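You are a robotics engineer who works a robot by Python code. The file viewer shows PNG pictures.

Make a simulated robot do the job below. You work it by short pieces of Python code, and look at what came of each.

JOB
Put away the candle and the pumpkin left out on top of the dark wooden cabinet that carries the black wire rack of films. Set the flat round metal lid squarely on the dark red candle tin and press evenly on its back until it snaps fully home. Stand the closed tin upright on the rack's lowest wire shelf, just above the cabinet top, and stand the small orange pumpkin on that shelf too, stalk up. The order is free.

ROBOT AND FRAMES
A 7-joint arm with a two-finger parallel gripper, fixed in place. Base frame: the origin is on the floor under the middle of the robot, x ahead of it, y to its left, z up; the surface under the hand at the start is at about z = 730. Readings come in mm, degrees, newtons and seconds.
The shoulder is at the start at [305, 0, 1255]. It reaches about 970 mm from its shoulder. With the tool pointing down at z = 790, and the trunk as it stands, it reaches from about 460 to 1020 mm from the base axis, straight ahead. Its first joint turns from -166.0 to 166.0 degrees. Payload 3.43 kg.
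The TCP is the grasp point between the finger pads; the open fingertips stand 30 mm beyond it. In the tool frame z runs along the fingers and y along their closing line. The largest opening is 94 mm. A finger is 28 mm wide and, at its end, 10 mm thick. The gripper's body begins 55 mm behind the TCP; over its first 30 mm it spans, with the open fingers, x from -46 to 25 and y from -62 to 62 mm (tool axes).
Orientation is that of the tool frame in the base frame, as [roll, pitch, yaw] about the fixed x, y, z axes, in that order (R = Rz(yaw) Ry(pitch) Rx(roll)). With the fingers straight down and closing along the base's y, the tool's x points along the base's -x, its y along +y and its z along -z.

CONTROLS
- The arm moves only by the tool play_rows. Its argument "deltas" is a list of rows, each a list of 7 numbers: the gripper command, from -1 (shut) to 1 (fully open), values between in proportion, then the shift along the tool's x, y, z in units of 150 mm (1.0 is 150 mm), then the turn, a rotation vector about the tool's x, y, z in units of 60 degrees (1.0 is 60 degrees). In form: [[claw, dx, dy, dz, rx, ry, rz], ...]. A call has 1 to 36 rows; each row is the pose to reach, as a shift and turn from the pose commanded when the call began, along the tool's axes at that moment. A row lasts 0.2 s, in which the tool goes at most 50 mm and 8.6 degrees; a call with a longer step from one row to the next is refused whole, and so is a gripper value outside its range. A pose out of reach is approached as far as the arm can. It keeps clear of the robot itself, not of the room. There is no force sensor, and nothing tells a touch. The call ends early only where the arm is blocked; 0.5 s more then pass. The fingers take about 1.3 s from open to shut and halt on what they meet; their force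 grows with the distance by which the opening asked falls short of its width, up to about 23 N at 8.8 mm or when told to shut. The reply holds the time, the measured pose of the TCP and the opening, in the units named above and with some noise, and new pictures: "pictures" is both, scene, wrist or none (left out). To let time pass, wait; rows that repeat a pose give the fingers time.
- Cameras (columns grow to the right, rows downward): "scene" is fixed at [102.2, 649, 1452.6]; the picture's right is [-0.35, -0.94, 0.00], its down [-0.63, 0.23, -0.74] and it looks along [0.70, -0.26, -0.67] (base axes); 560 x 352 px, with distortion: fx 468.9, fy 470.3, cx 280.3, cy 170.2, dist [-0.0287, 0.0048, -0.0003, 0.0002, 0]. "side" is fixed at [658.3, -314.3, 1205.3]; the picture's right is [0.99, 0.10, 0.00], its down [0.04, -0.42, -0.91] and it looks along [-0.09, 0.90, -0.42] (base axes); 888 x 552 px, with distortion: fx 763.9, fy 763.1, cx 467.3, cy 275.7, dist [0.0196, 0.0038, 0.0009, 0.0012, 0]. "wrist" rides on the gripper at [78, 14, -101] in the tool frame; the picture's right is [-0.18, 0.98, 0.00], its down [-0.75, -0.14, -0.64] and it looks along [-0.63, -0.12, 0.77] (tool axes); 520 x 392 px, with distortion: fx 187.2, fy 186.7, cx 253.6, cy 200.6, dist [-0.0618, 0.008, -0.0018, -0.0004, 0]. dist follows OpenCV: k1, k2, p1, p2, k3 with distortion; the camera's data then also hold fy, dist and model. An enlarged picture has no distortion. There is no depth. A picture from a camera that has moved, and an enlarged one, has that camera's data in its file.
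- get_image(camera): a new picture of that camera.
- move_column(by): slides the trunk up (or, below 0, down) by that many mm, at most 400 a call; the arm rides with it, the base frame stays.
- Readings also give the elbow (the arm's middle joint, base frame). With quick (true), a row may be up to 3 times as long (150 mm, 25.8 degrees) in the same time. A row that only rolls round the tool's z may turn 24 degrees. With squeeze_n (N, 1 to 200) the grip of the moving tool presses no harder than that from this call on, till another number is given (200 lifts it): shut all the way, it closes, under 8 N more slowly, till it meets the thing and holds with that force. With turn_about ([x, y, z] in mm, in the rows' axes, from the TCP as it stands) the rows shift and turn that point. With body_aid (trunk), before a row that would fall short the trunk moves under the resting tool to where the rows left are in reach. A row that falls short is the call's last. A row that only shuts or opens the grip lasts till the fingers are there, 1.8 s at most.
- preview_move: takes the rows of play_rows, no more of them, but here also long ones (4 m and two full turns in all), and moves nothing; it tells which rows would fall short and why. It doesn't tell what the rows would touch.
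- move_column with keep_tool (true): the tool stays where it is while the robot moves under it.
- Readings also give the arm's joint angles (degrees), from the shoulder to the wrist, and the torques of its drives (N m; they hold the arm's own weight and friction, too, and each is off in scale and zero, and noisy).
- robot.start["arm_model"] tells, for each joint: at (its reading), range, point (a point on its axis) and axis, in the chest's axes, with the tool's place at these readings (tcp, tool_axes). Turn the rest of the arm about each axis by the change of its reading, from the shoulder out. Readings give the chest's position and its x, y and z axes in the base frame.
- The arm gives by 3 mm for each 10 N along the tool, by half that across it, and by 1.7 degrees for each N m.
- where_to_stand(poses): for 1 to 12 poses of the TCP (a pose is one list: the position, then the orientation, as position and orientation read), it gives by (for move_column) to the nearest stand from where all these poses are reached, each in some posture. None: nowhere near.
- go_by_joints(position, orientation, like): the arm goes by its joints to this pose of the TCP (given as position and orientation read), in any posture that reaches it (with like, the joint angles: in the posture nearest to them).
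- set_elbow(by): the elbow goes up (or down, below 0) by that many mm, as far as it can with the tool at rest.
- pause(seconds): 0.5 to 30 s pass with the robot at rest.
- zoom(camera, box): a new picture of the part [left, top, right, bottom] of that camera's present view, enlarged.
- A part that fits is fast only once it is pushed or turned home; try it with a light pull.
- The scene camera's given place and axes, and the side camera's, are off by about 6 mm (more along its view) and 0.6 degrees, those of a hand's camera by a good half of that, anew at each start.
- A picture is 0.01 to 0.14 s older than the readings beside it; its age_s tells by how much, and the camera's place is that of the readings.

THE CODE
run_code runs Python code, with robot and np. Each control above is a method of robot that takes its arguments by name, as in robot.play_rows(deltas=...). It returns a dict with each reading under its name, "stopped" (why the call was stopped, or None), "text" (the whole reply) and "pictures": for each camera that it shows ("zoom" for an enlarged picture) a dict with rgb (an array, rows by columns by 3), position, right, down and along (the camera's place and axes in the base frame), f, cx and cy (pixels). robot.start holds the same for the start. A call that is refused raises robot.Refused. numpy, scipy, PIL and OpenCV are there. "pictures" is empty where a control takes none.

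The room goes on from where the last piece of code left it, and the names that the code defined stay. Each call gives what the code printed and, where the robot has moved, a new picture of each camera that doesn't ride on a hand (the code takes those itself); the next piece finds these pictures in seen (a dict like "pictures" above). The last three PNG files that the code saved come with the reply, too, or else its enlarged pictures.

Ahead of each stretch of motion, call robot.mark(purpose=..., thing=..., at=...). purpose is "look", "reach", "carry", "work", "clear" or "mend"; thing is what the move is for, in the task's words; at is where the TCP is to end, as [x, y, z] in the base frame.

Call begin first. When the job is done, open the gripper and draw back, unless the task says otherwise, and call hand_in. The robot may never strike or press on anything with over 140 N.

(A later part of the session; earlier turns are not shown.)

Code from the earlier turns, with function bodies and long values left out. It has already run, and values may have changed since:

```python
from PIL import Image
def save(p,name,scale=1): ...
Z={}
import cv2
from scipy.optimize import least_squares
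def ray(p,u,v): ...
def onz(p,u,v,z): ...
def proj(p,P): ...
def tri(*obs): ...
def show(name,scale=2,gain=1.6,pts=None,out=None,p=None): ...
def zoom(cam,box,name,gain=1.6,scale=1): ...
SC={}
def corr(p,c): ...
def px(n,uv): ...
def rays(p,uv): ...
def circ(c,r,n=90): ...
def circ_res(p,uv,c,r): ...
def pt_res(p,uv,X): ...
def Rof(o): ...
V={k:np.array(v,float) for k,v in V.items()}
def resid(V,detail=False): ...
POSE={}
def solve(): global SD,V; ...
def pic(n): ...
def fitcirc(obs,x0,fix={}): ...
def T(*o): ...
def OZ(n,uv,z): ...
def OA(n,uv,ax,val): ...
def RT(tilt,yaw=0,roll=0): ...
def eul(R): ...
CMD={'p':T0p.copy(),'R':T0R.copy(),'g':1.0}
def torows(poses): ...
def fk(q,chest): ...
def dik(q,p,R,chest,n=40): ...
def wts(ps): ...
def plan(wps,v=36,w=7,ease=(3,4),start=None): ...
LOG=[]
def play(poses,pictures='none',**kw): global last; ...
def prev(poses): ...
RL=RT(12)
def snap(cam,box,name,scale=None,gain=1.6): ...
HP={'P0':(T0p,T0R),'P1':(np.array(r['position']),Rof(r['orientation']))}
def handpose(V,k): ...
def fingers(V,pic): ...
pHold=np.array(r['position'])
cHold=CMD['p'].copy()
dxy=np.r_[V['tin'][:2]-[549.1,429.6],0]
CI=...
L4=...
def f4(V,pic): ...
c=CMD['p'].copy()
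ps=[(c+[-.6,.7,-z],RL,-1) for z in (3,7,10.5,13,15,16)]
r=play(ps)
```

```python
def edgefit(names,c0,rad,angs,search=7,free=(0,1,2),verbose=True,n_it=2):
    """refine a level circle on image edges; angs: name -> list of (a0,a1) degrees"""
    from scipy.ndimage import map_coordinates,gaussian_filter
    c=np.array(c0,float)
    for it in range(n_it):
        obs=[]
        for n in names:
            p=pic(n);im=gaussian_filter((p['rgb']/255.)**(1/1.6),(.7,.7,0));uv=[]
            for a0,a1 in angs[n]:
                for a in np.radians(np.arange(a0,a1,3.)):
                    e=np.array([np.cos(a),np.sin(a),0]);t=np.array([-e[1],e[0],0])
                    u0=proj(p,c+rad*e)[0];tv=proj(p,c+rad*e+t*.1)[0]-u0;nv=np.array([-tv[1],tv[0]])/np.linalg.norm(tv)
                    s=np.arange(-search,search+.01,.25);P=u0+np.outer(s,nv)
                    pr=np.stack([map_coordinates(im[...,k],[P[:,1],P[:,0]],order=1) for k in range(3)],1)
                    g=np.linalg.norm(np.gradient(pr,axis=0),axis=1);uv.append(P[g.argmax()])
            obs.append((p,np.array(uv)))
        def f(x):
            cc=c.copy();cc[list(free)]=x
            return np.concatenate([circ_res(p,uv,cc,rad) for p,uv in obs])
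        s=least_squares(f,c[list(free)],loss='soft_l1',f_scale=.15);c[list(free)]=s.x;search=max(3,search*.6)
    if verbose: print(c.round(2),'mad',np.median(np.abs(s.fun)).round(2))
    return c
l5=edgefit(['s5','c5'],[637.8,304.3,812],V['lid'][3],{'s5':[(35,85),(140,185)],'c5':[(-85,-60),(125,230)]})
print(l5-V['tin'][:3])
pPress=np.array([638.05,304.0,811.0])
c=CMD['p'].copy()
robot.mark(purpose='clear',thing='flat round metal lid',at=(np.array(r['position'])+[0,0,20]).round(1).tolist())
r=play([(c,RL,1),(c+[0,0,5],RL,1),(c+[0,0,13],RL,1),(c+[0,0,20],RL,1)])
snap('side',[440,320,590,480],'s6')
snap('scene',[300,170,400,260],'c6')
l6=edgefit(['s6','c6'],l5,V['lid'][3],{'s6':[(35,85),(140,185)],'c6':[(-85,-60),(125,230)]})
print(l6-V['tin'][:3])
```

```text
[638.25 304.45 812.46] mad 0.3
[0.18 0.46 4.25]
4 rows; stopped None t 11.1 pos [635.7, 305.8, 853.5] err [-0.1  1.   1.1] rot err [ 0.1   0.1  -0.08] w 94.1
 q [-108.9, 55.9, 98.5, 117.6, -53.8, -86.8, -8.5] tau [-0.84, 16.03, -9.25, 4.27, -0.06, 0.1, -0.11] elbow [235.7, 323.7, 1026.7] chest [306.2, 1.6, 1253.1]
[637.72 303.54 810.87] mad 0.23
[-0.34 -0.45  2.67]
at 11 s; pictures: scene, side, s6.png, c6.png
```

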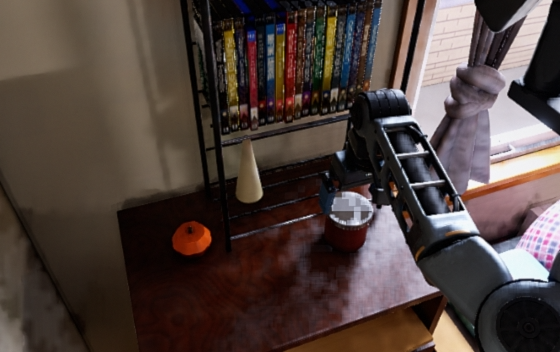

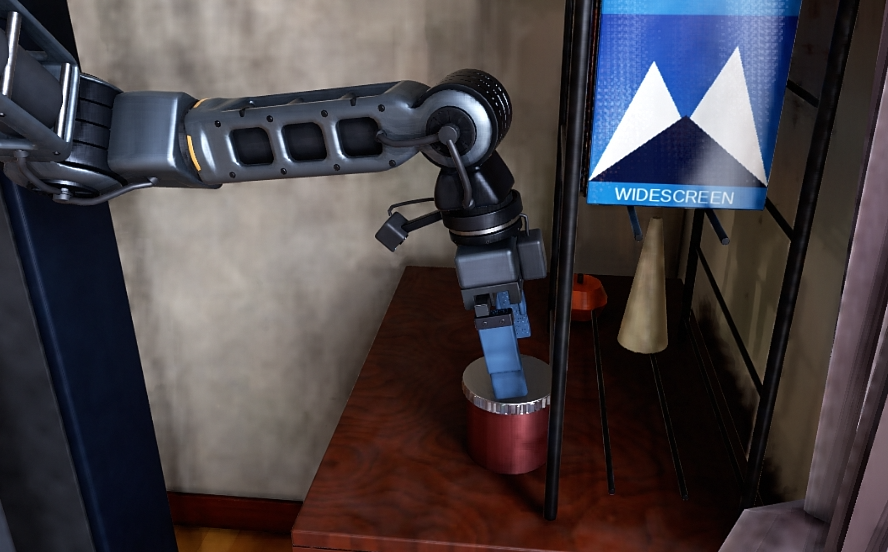

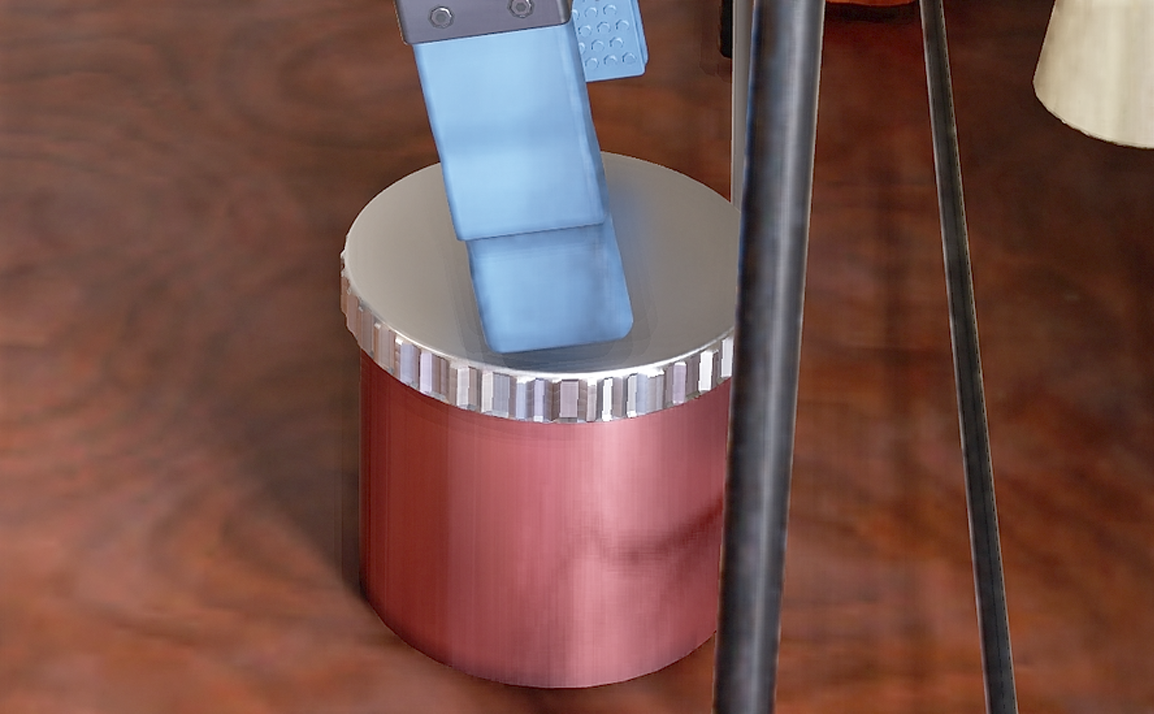

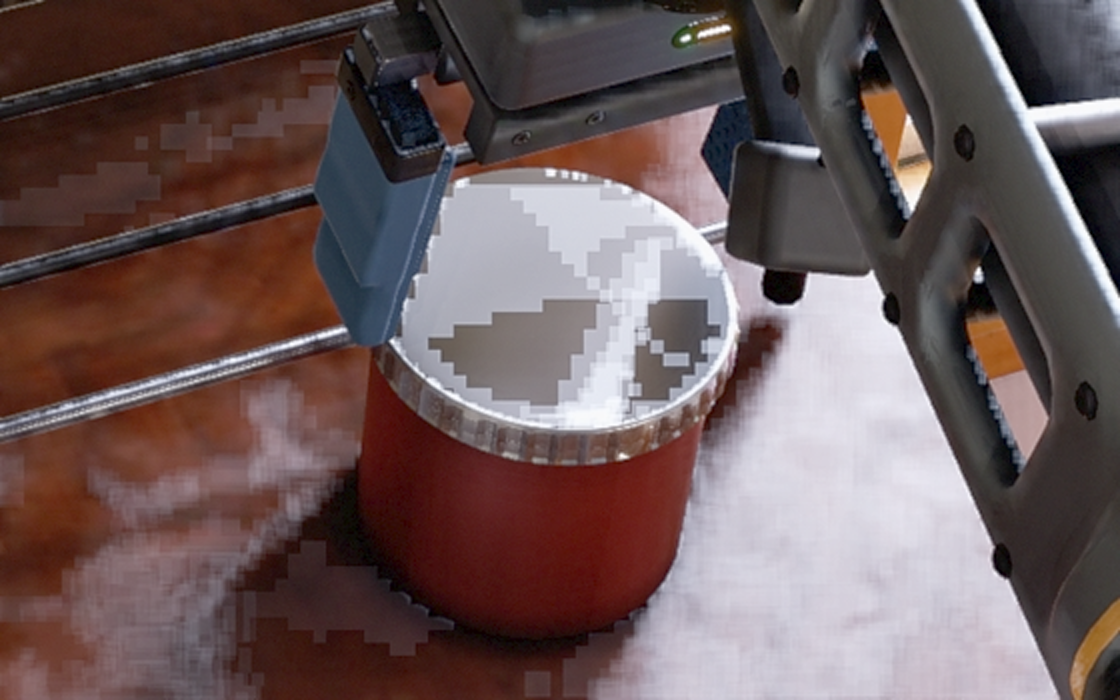

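```python
OFF=np.array([-0.3,0.4,2.0])   # measured minus commanded, in free air
corner=RL@np.array([12.,0,29.6])
pT=np.array([638.0,304.0,810.9])-corner   # TCP at first touch
c=CMD['p'].copy();cT=pT-OFF
print(pT,c,cT)
ps=[]
for k in range(1,7):
    s=k/6;ps.append((c+(cT+[0,0,5]-c)*(3*s*s-2*s**3),RL,-0.97))
for z in (2,-1,-4,-7,-10,-12.5):
    ps.append((cT+[max(0,-z)*.1,0,z],RL,-0.97))
robot.mark(purpose='work',thing='flat round metal lid',at=pT.round(1).tolist())
r=play(ps)
snap('side',[440,320,590,480],'s7')
snap('scene',[300,170,400,260],'c7')
l7=edgefit(['s7','c7'],l6,V['lid'][3],{'s7':[(35,60),(140,185)],'c7':[(-85,-60),(125,230)]})
print(l7-V['tin'][:3])
```

```text
[643.58 304.   842.35] [635.85 304.8  852.42] [643.88 303.6  840.35]
12 rows; stopped None t 14.9 pos [643.7, 303.6, 841.8] err [-1.4  0.  14. ] rot err [ 0.49 -0.    0.1 ] w 0.0
 q [-107.5, 54.9, 98.9, 115.5, -52.5, -86.0, -8.3] tau [-0.98, 11.57, 0.85, -3.42, 0.81, -0.55, 0.03] elbow [243.4, 321.5, 1018.2] chest [306.2, 0.3, 1255.7]
[637.71 303.01 811.04] mad 0.34
[-0.36 -0.97  2.84]
at 15 s; pictures: scene, side, s7.png, c7.png
```

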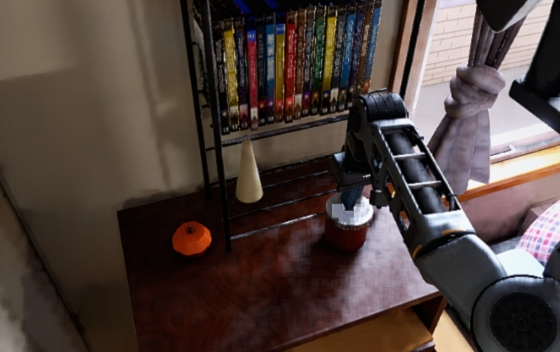

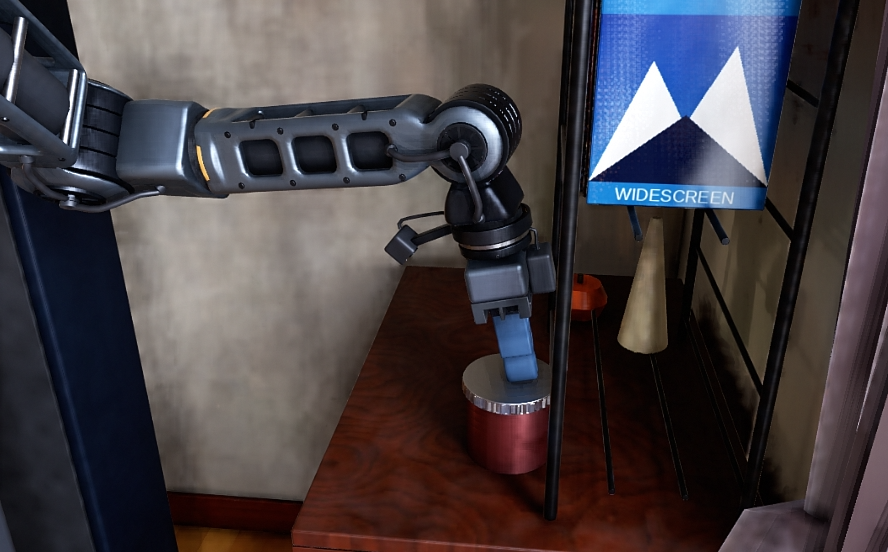

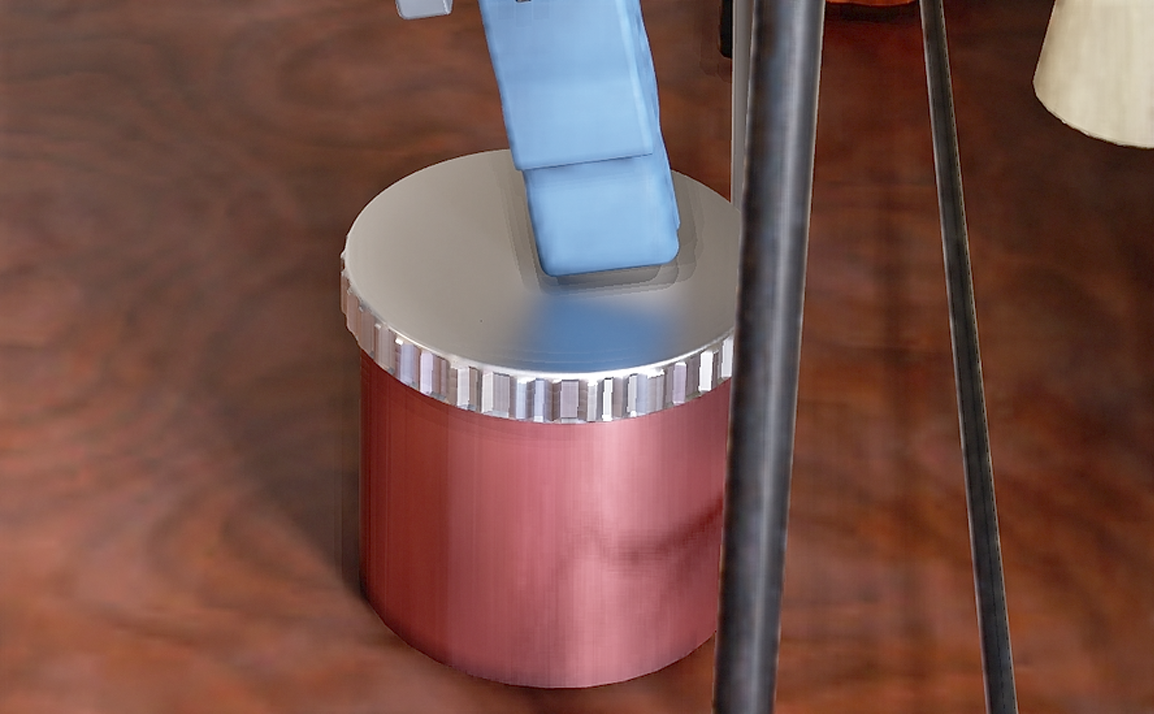

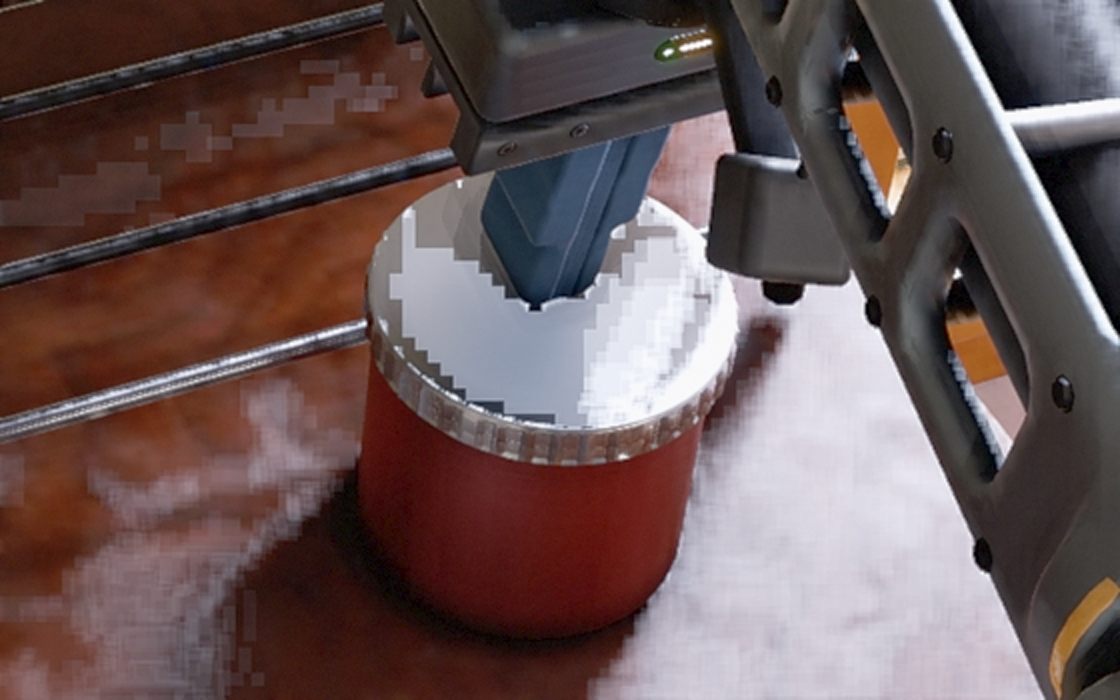

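```python
def force(r,tau0):
    P,Rr,pts,axs=fk(np.array(r['joint angles']),np.array(r['chest position']))
    P=P+Rr@[12,0,29.6]
    J=np.cross(axs,(P-pts)/1000)
    dt=np.array(r['joint torques'])-tau0
    w=1/np.array([.6,.6,.6,.6,.15,.15,.1])
    F=np.linalg.lstsq(J*w[:,None],-dt*w,rcond=None)[0]
    return F.round(1),(J@F+dt).round(2)
tau0=np.mean([LOG[i]['joint torques'] for i in(3,4,5)],0)
print(tau0,force(r,tau0))
def shift(a,b,box):
    x0,y0,x1,y1=[int(v/SC[a]) for v in box]
    A=cv2.cvtColor(Z[a]['rgb'],cv2.COLOR_RGB2GRAY).astype(np.float32);B=cv2.cvtColor(Z[b]['rgb'],cv2.COLOR_RGB2GRAY).astype(np.float32)
    M=np.array([[1,0,x0],[0,1,y0]],np.float32)
    cc,M=cv2.findTransformECC(A[y0:y1,x0:x1],B,M,cv2.MOTION_TRANSLATION,(3,200,1e-7),None,3)
    return (M[:,2]-[x0,y0]).round(2),round(cc,3)
print('lid',shift('s6','s7',(420,370,700,440)),'tin',shift('s6','s7',(350,600,700,700)),'mm/px',750/Z['s7']['f'])
print('lid 5->6',shift('s5','s6',(640,330,725,430)))
```

```text
[-0.73 16.26 -8.98  4.99 -0.02  0.11 -0.05] (array([-3. , -4.1, 33.4]), array([0.21, 0.32, 0.38, 0.26, 0.03, 0.  , 0.03]))
lid (array([0.24, 0.12]), 0.982) tin (array([-0.19,  0.1 ]), 0.999) mm/px 0.2855511136493432
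lid 5->6 (array([-1.05,  4.57]), 0.989)
at 15 s; pictures: none, as the robot has not moved
```

```python
c=CMD['p'].copy()
r=play([(c+[z*.15,0,-z],RL,-0.97) for z in (3,6,8.5,10)])
print(force(r,tau0))
snap('side',[440,320,590,480],'s8')
print('lid',shift('s7','s8',(420,370,700,440)),'tin',shift('s7','s8',(350,600,700,700)))
```

```text
4 rows; stopped None t 15.9 pos [643.7, 303.8, 841.6] err [-2.9  0.2 23.8] rot err [ 0.29 -0.   -0.04] w 0.0
 q [-107.5, 54.7, 98.8, 115.3, -52.6, -85.8, -8.1] tau [-1.29, 5.69, 7.99, -10.15, 0.99, -0.87, 0.04] elbow [244.6, 322.3, 1018.9] chest [304.3, -0.2, 1255.6]
(array([-6.1, -5.3, 59.9]), array([-0.64, -0.65, -0.49, -0.2 , -0.04,  0.02,  0.03]))
lid (array([ 0.35, -0.01]), 0.988) tin (array([-1.42, -0.16]), 0.982)
at 16 s; pictures: scene, side, s8.png
```

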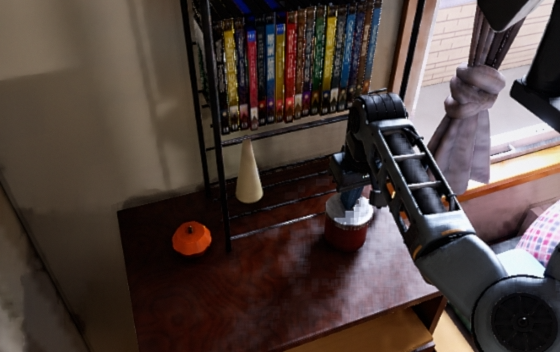

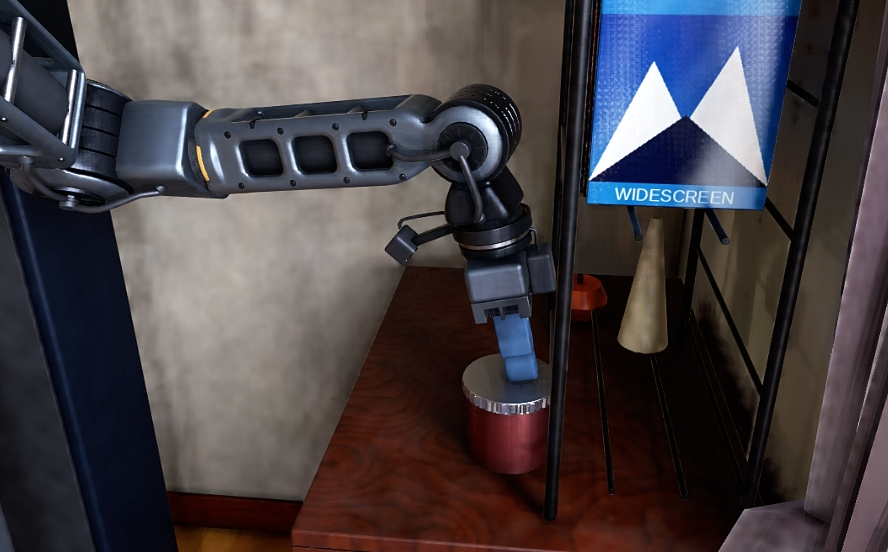

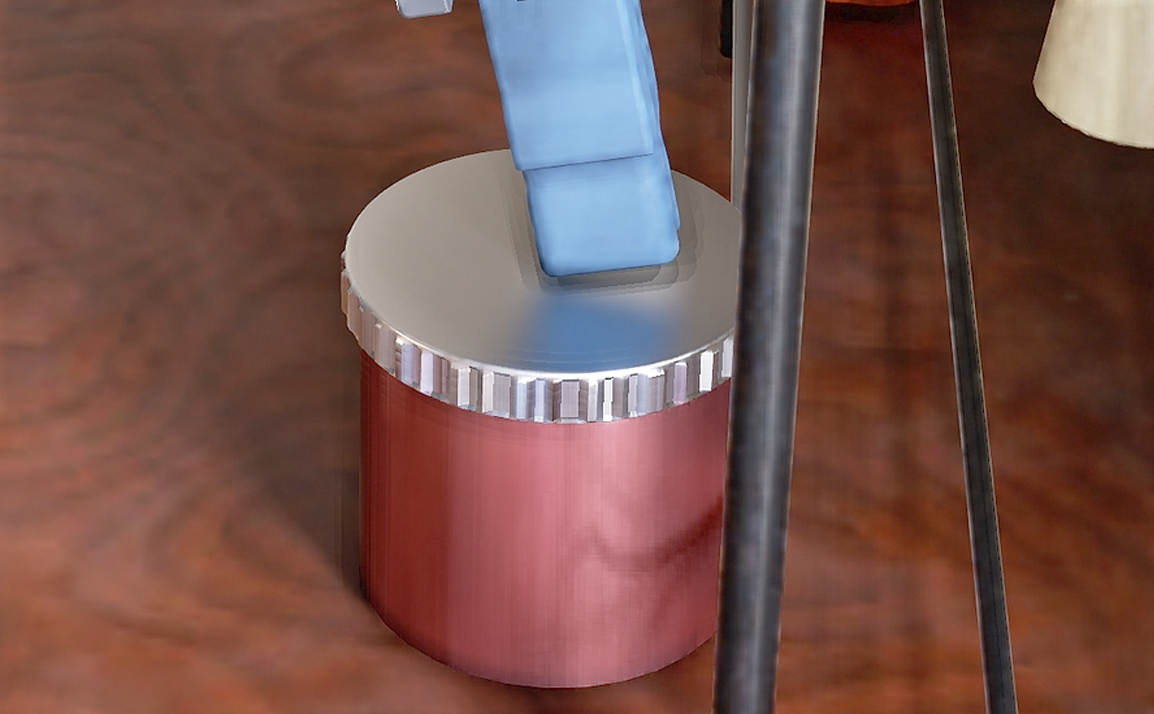

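```python
def toolpic(n,k):
    q=dict(pic(n));p,R=handpose(V,k)
    q['position']=R.T@(q['position']-p)
    for a in('right','down','along'):q[a]=R.T@q[a]
    return q
def TT(*o): return tri(*[(toolpic(n,k),*px(n,uv)) for n,k,uv in o])
print('bracket screw',TT(('s1','P1',(346,168)),('fing_side','P0',(473,75))),TT(('s1','P1',(430,156)),('fing_side','P0',(585,77))))
print('rail end',TT(('s1','P1',(305,135)),('fing_side','P0',(436,23))))
print('step',TT(('s1','P1',(455,404)),('fing_side','P0',(525,443))))
print('tip outer',TT(('s1','P1',(498,529)),('fing_side','P0',(526,640))))
print('bracket +y',TT(('c1','P1',(300,288)),('fing_sc','P0',(440,255)),('w1','P1',(731,434))))
def TA(n,k,uv,ax,val):
    o,d=ray(toolpic(n,k),*px(n,uv));return (o+d*(val-o[ax])/d[ax]).round(0)
for uv in [(343,438),(390,475),(398,377),(374,372),(762,510),(745,420),(692,350),(652,170),(545,40)]: print(uv,TA('s1hand','P1',uv,1,14 if uv[0]<400 else 0))
print('w bracket',TA('w1','P1',(815,465),2,-45))
```

```text
bracket screw (array([  7.9, -62.6, -48.5]), [0.2, 0.2]) (array([ -7.3, -62.7, -48.6]), [0.1, 0.1])
rail end (array([ 13.4, -61.7, -55.2]), [0.1, 0.1])
step (array([  0.1, -61.1,   0.8]), [0.1, 0.1])
tip outer (array([ -0.2, -56.2,  29.9]), [0.2, 0.2])
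bracket +y (array([  9.7,  57.6, -37.7]), [3.5, 2.4, 2.7])
(343, 438) [ 104.   14. -112.]
(390, 475) [ 90.  14. -94.]
(398, 377) [  77.   14. -132.]
(374, 372) [  85.   14. -135.]
(762, 510) [-47.   0. -64.]
(745, 420) [ -49.    0. -100.]
(692, 350) [ -36.    0. -128.]
(652, 170) [ -36.    0. -194.]
(545, 40) [ -11.    0. -244.]
w bracket [  3.  71. -45.]
at 16 s; pictures: none, as the robot has not moved
```

```python
RG=RT(58,-20)
gp=np.array([638.0,303.8,805.3])
pG=gp-16*RG[:,2]
pPre=pG-42*RG[:,2]
c=CMD['p'].copy()
up=[(cT+[1.8,0,-17],RL,-.97),(cT+[.7,0,-7],RL,-.97),(cT+[0,0,5],RL,-.97)]
RB=RT(34,-10)
sw=plan([(cT+[-6,2,22],RT(17,-2),1),(np.array([624,308,842])-30*RB[:,2]-OFF,RB,1),(pPre-OFF,RG,1)],v=25,w=7.5,ease=(1.5,3),start=(up[-1][0],RL,1))
ps=up+sw
for p,R,g in ps:
    cs=np.array([p+OFF+R@[sx*14,0,30] for sx in(1,-1)]);print((p+OFF).round(0),cs[:,2].min().round(0),g)
dest=np.array([760,268,771.3+75.3])
d=dest-gp
rest=[(pG,RG,1),(pG+[-4,0,20],RG,1),(pG+[5,-3,54],RG,1),(pG+d+[0,0,10],RG,1),(pG+d,RG,1),(pG+d-70*RG[:,2]*[1,1,.3],RG,1)]
prev(ps+rest)
```

```text
[645. 304. 825.] 793.0 -0.97
[644. 304. 835.] 803.0 -0.97
[644. 304. 847.] 815.0 -0.97
[640. 305. 861.] 829.0 1.0
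[630. 307. 866.] 833.0 1.0
[618. 309. 867.] 833.0 1.0
[608. 311. 867.] 834.0 1.0
[602. 313. 865.] 833.0 1.0
[597. 315. 858.] 827.0 1.0
[593. 318. 848.] 819.0 1.0
[592. 320. 840.] 812.0 1.0
[592. 321. 836.] 808.0 1.0
18 every row is in reach
at 16 s; pictures: scene, side
```

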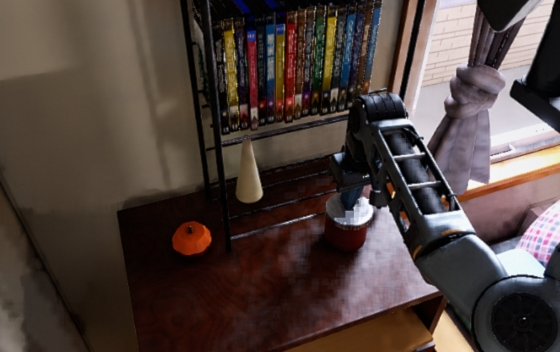

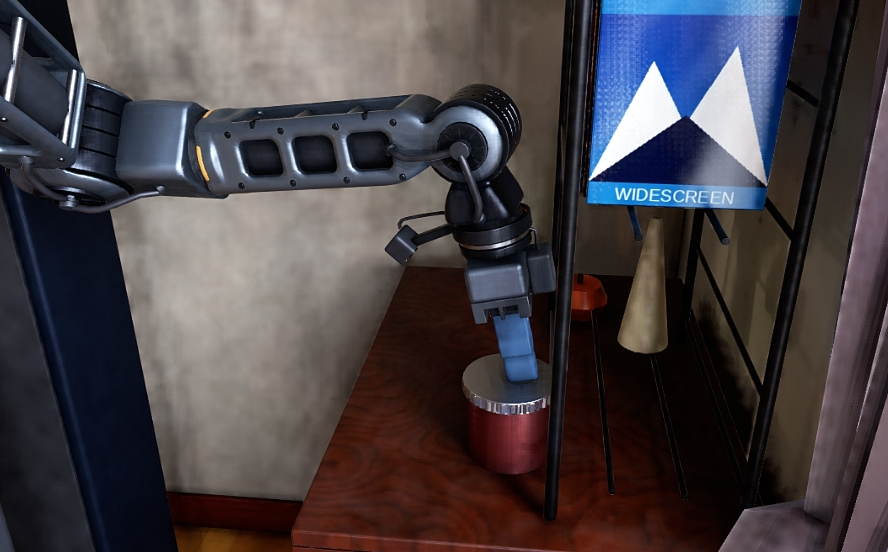

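```python
robot.mark(purpose='reach',thing='closed candle tin',at=pG.round(1).tolist())
r=play(ps)
snap('side',[400,300,590,480],'s9')
snap('wrist',[150,50,350,240],'w9z')
snap('scene',[300,170,400,260],'c9')
```

```text
12 rows; stopped None t 19.3 pos [590.3, 320.2, 836.0] err [-1.8 -0.   2. ] rot err [0.13 0.06 0.17] w 94.0
 q [-146.5, 30.9, 99.8, 109.7, -80.6, -70.6, 61.5] tau [-1.23, 9.14, -6.38, 7.93, -0.75, 0.32, -0.19] elbow [157.6, 141.3, 903.9] chest [305.5, 1.8, 1253.1]
at 19 s; pictures: scene, side, s9.png, w9z.png, c9.png
```

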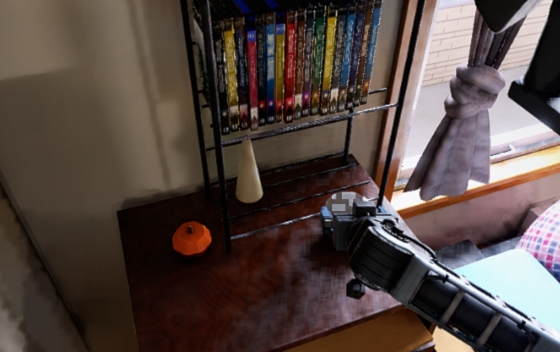

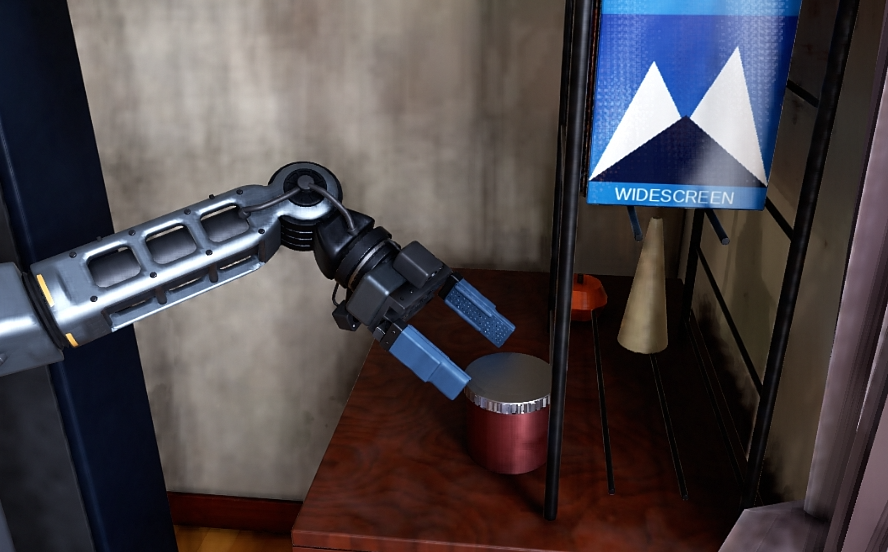

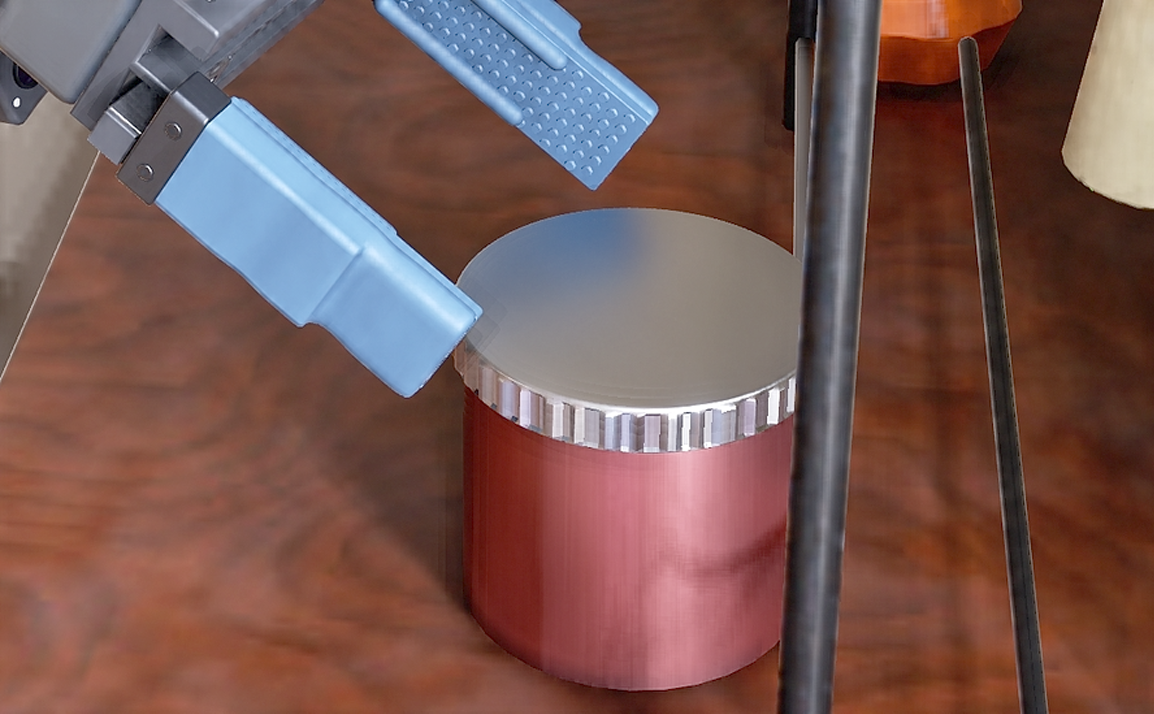

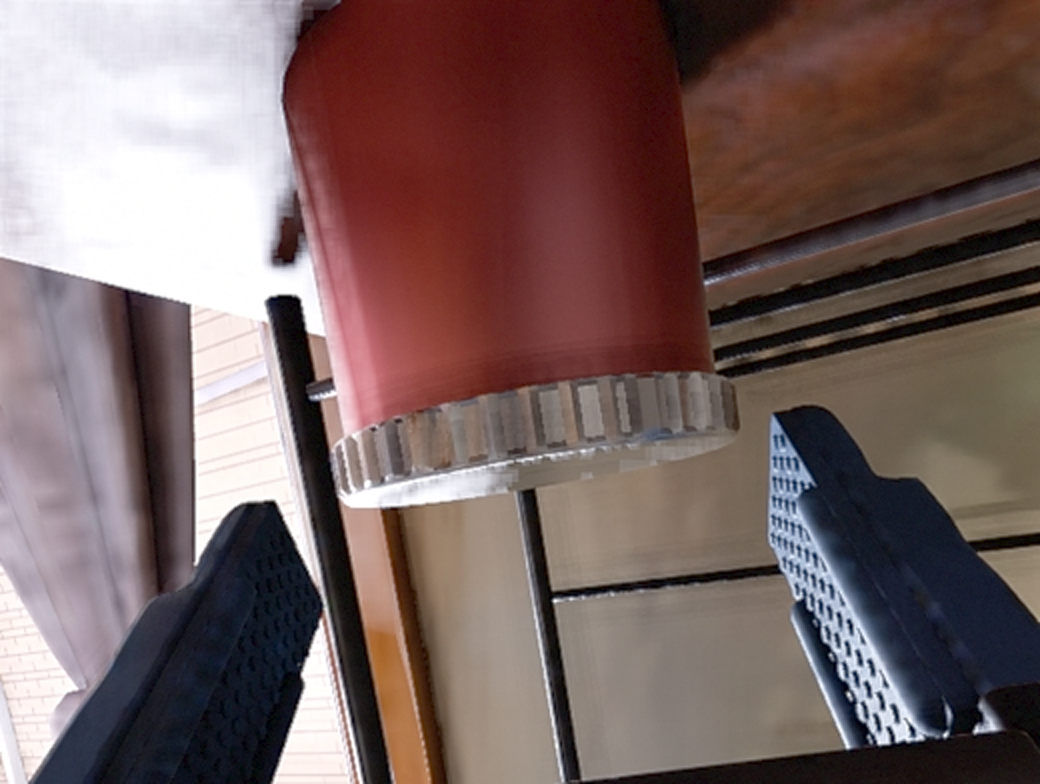

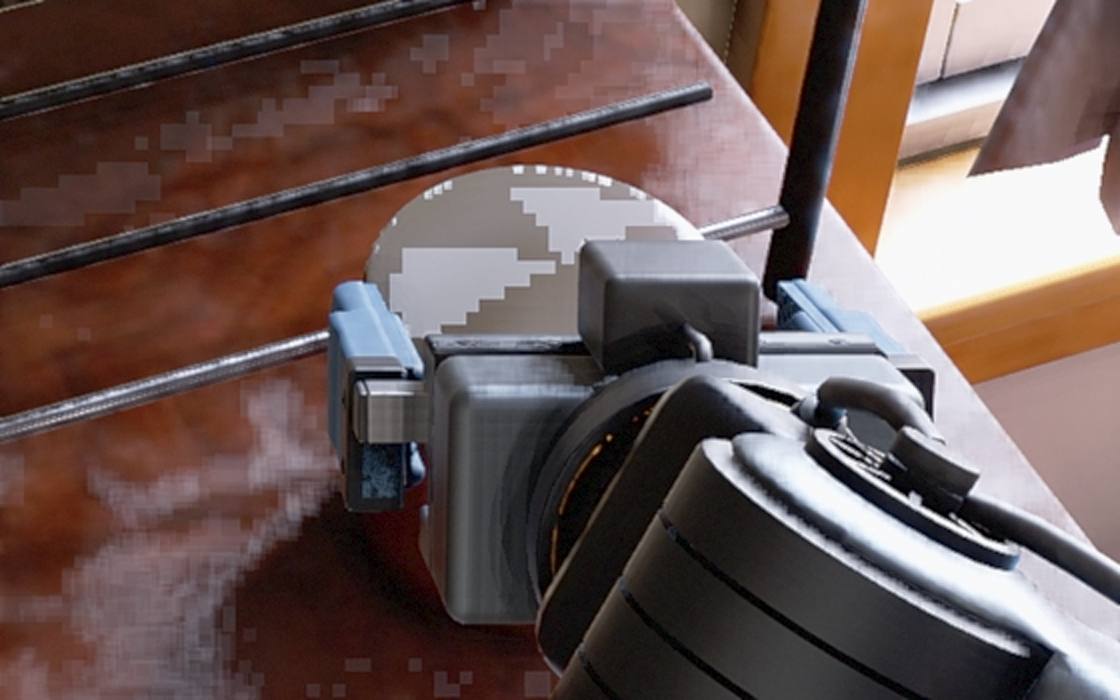

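```python
snap('side',[440,320,590,480],'s9b')
print('lid 6->9',shift('s6','s9b',(420,370,700,440)),'tin',shift('s6','s9b',(350,600,700,700)))
l9=edgefit(['s9b','c9'],l6,V['lid'][3],{'s9b':[(35,140)],'c9':[(-70,60)]})
l6b=edgefit(['s6','c6'],l6,V['lid'][3],{'s6':[(35,85),(140,185)],'c6':[(-70,10)]})
l7b=edgefit(['s7','c7'],l6,V['lid'][3],{'s7':[(35,50),(100,185)],'c7':[(-70,-45),(40,70)]})
A=np.hstack([Z[n]['rgb'][90:360,240:590] for n in('s6','s8','s9b')]);Image.fromarray(A).resize((A.shape[1]*3//2,A.shape[0]*3//2),Image.LANCZOS).save('cmp.png')
p=pic('w9z');show('w9z',2,1.6,pts=[(circ(l9,V['lid'][3]),(0,255,0)),(circ(l9-[0,0,11],V['lid'][4]),(0,255,255)),(circ(np.r_[V['tin'][:2],V['zt']],V['tin'][3]),(255,255,0)),(circ(np.r_[V['tin'][:2],770],V['tin'][3]),(255,255,0))],p=p)
pm=np.array(r['position']);Rm=Rof(r['orientation'])
print('lid mid in tool',Rm.T@(l9-[0,0,5.5]-pm))
```

```text
lid 6->9 (array([ 2.38, -2.33]), 0.973) tin (array([-0.24, -0.23]), 0.996)
[638.27 304.39 811.15] mad 0.08
[637.6  303.89 810.63] mad 0.05
[637.73 303.97 810.63] mad 0.12
lid mid in tool [-1.12  1.35 58.9 ]
at 19 s; pictures: s9b.png, cmp.png, w9z.png
```

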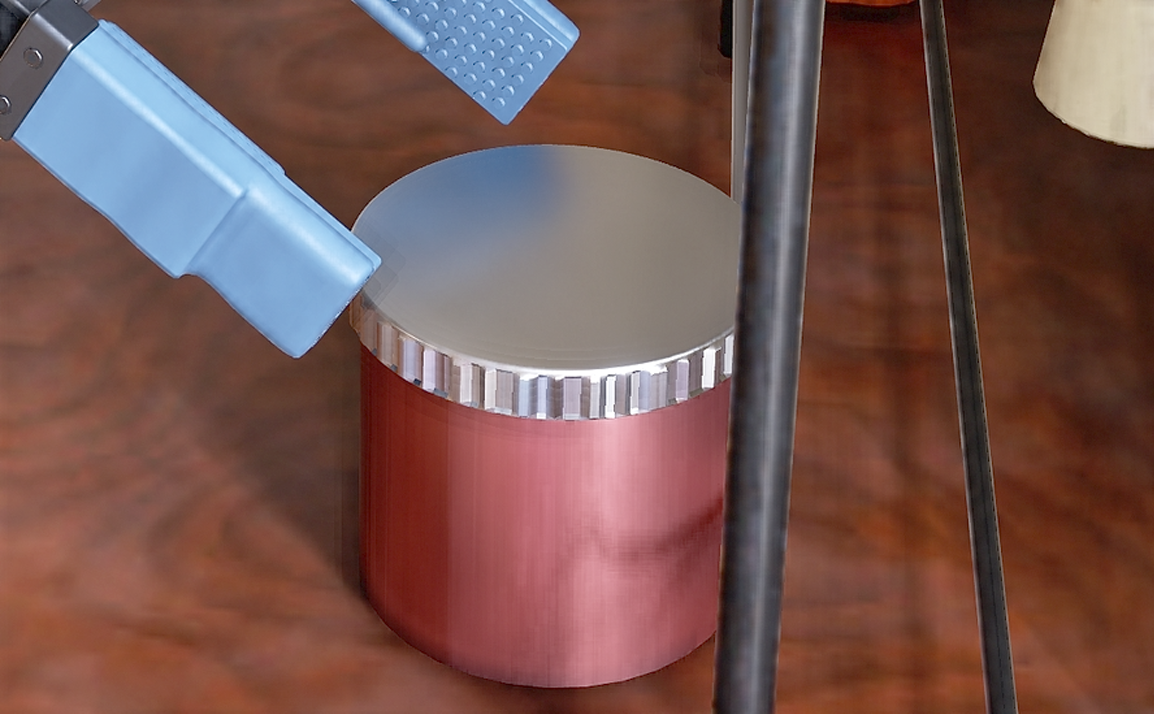

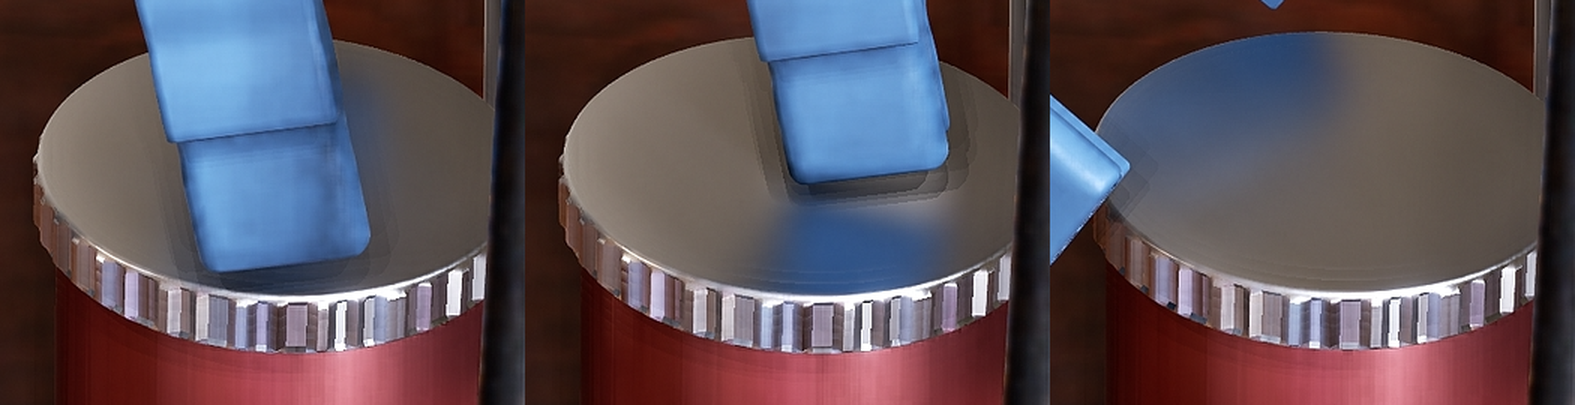

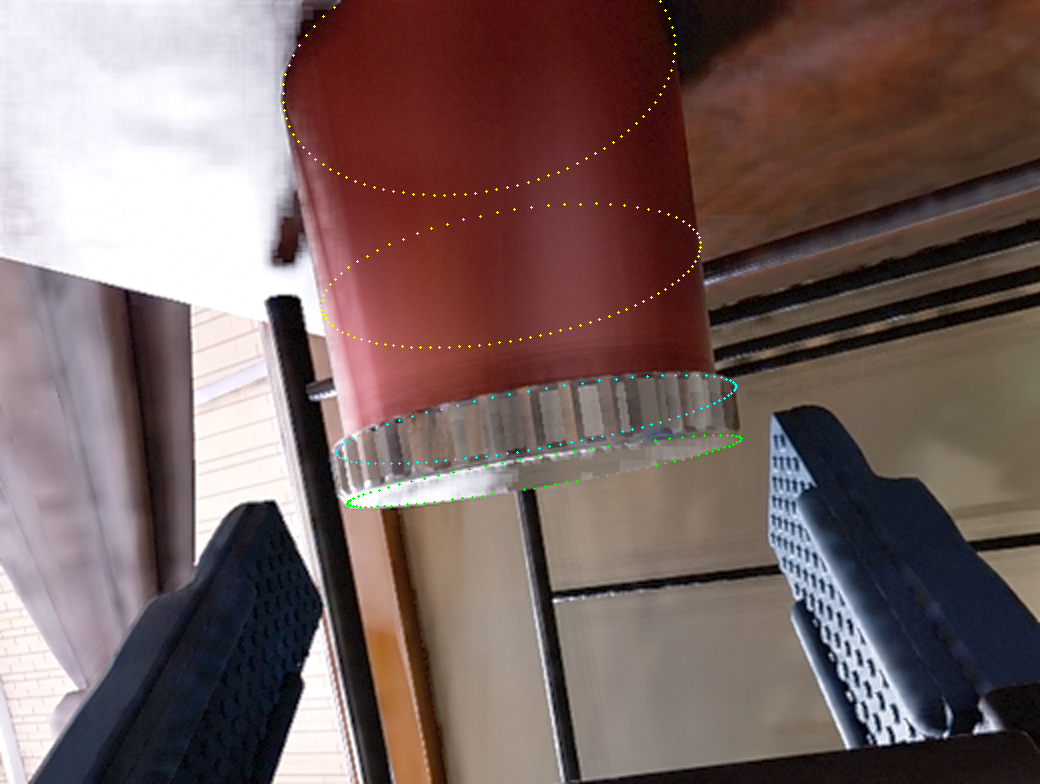

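```python
c=CMD['p'].copy()
tg=c+RG@[-1.1,1.1,42.9]
ps=plan([(c+RG@[-.6,1.1,15],RG,1),(tg,RG,1)],v=14,ease=(2,3))
r=play(ps)
snap('side',[420,300,590,480],'s10')
snap('wrist',[130,30,370,260],'w10z')
pm=np.array(r['position']);Rm=Rof(r['orientation'])
print('lid mid in tool',Rm.T@(l9-[0,0,5.5]-pm))
```

```text
5 rows; stopped None t 20.6 pos [626.9, 308.6, 815.7] err [-0.3 -0.   3.5] rot err [0.12 0.17 0.08] w 94.0
 q [-142.3, 28.2, 99.9, 106.7, -77.1, -67.7, 61.4] tau [-1.8, 8.35, -5.9, 7.25, -0.78, 0.37, -0.16] elbow [181.1, 143.5, 895.3] chest [305.5, 1.8, 1253.1]
lid mid in tool [ 2.04 -0.09 15.62]
at 21 s; pictures: scene, side, s10.png, w10z.png
```

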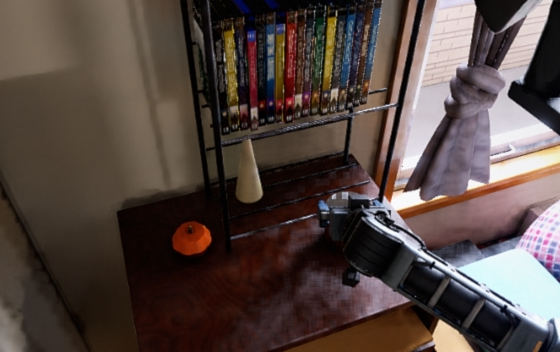

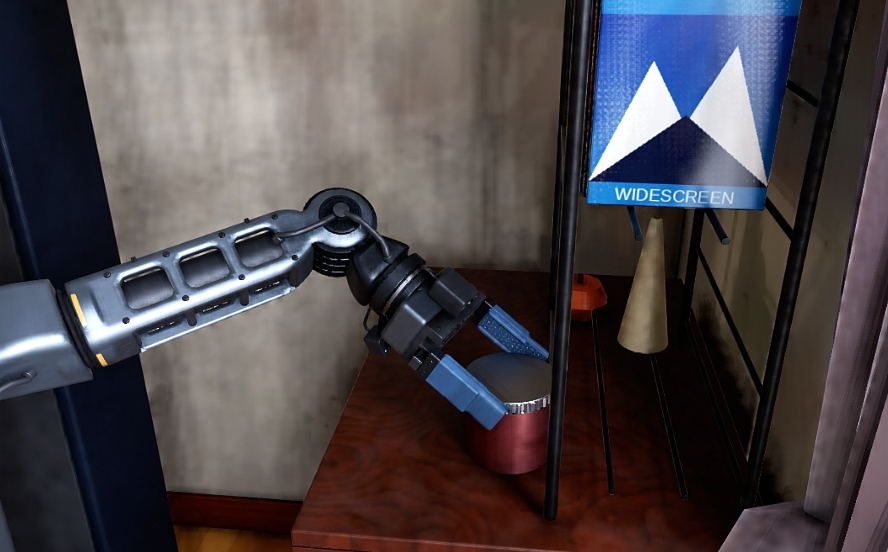

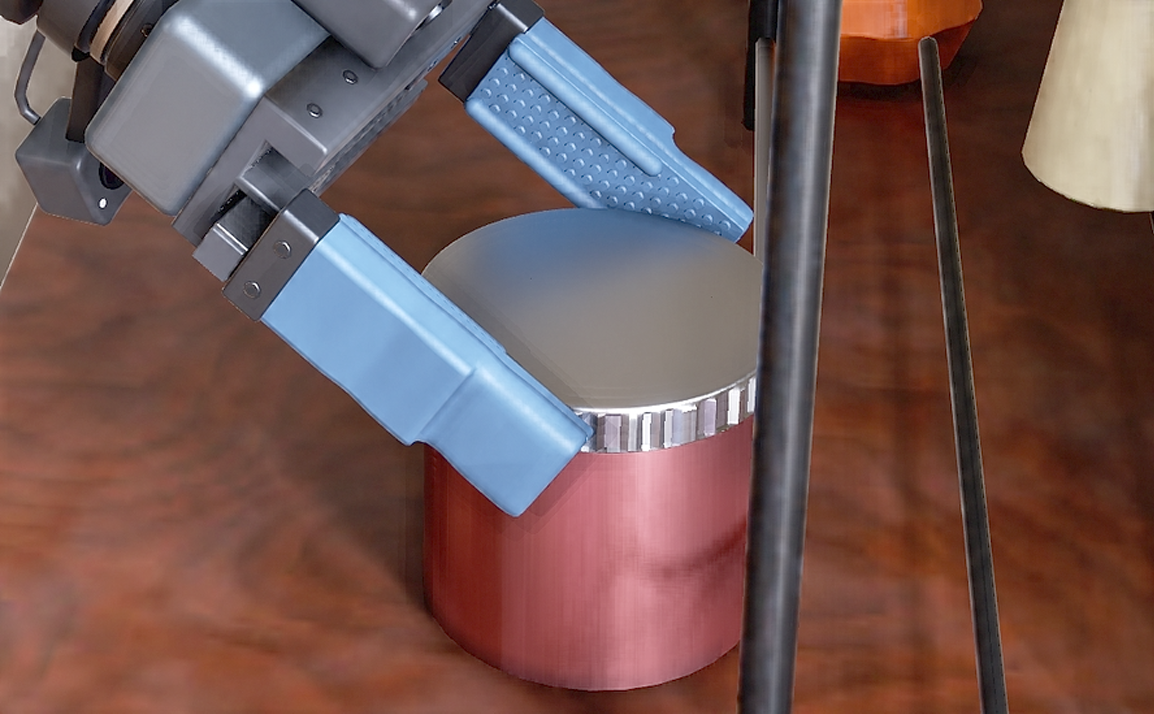

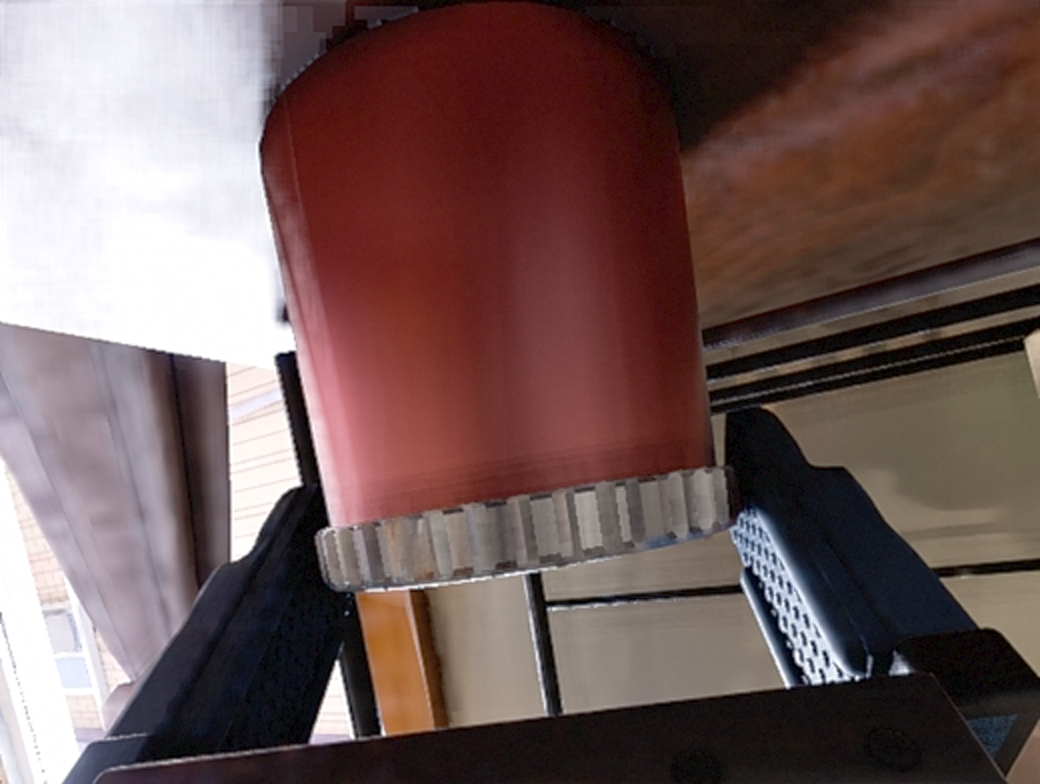

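```python
c=CMD['p'].copy()
r=play([(c,RG,-1)])
pHold=np.array(r['position']);cHold=c.copy()
dest=np.array([760,268,0.]);dxy=np.r_[dest[:2]-l9[:2],0]
robot.mark(purpose='carry',thing='closed candle tin',at=(pHold+dxy+[0,0,41.3]).round(1).tolist())
r=play([(c+[-x,0,z],RG,-1) for x,z in((.5,2),(2,5),(4,9),(5.5,13))])
snap('side',[420,300,590,480],'s11')
snap('wrist',[130,30,370,260],'w11z')
```

```text
1 rows; stopped None t 21.8 pos [625.9, 309.7, 814.1] err [-1.3  1.1  1.9] rot err [-0.15  0.05  0.05] w 89.5
 q [-142.1, 28.2, 99.7, 106.5, -77.4, -67.8, 61.4] tau [-1.97, 7.81, -6.22, 8.06, -1.06, 0.57, -0.09] elbow [182.1, 144.0, 896.5] chest [305.6, 1.8, 1253.0]
4 rows; stopped None t 22.9 pos [621.0, 308.9, 827.3] err [-0.7  0.3  2.1] rot err [-0.15  0.05  0.05] w 89.5
 q [-142.9, 28.9, 99.6, 108.5, -77.6, -68.7, 59.9] tau [-0.26, 7.93, -5.91, 8.59, -1.34, 0.61, -0.01] elbow [178.4, 147.7, 898.5] chest [305.6, 1.8, 1253.1]
at 23 s; pictures: scene, side, s11.png, w11z.png
```

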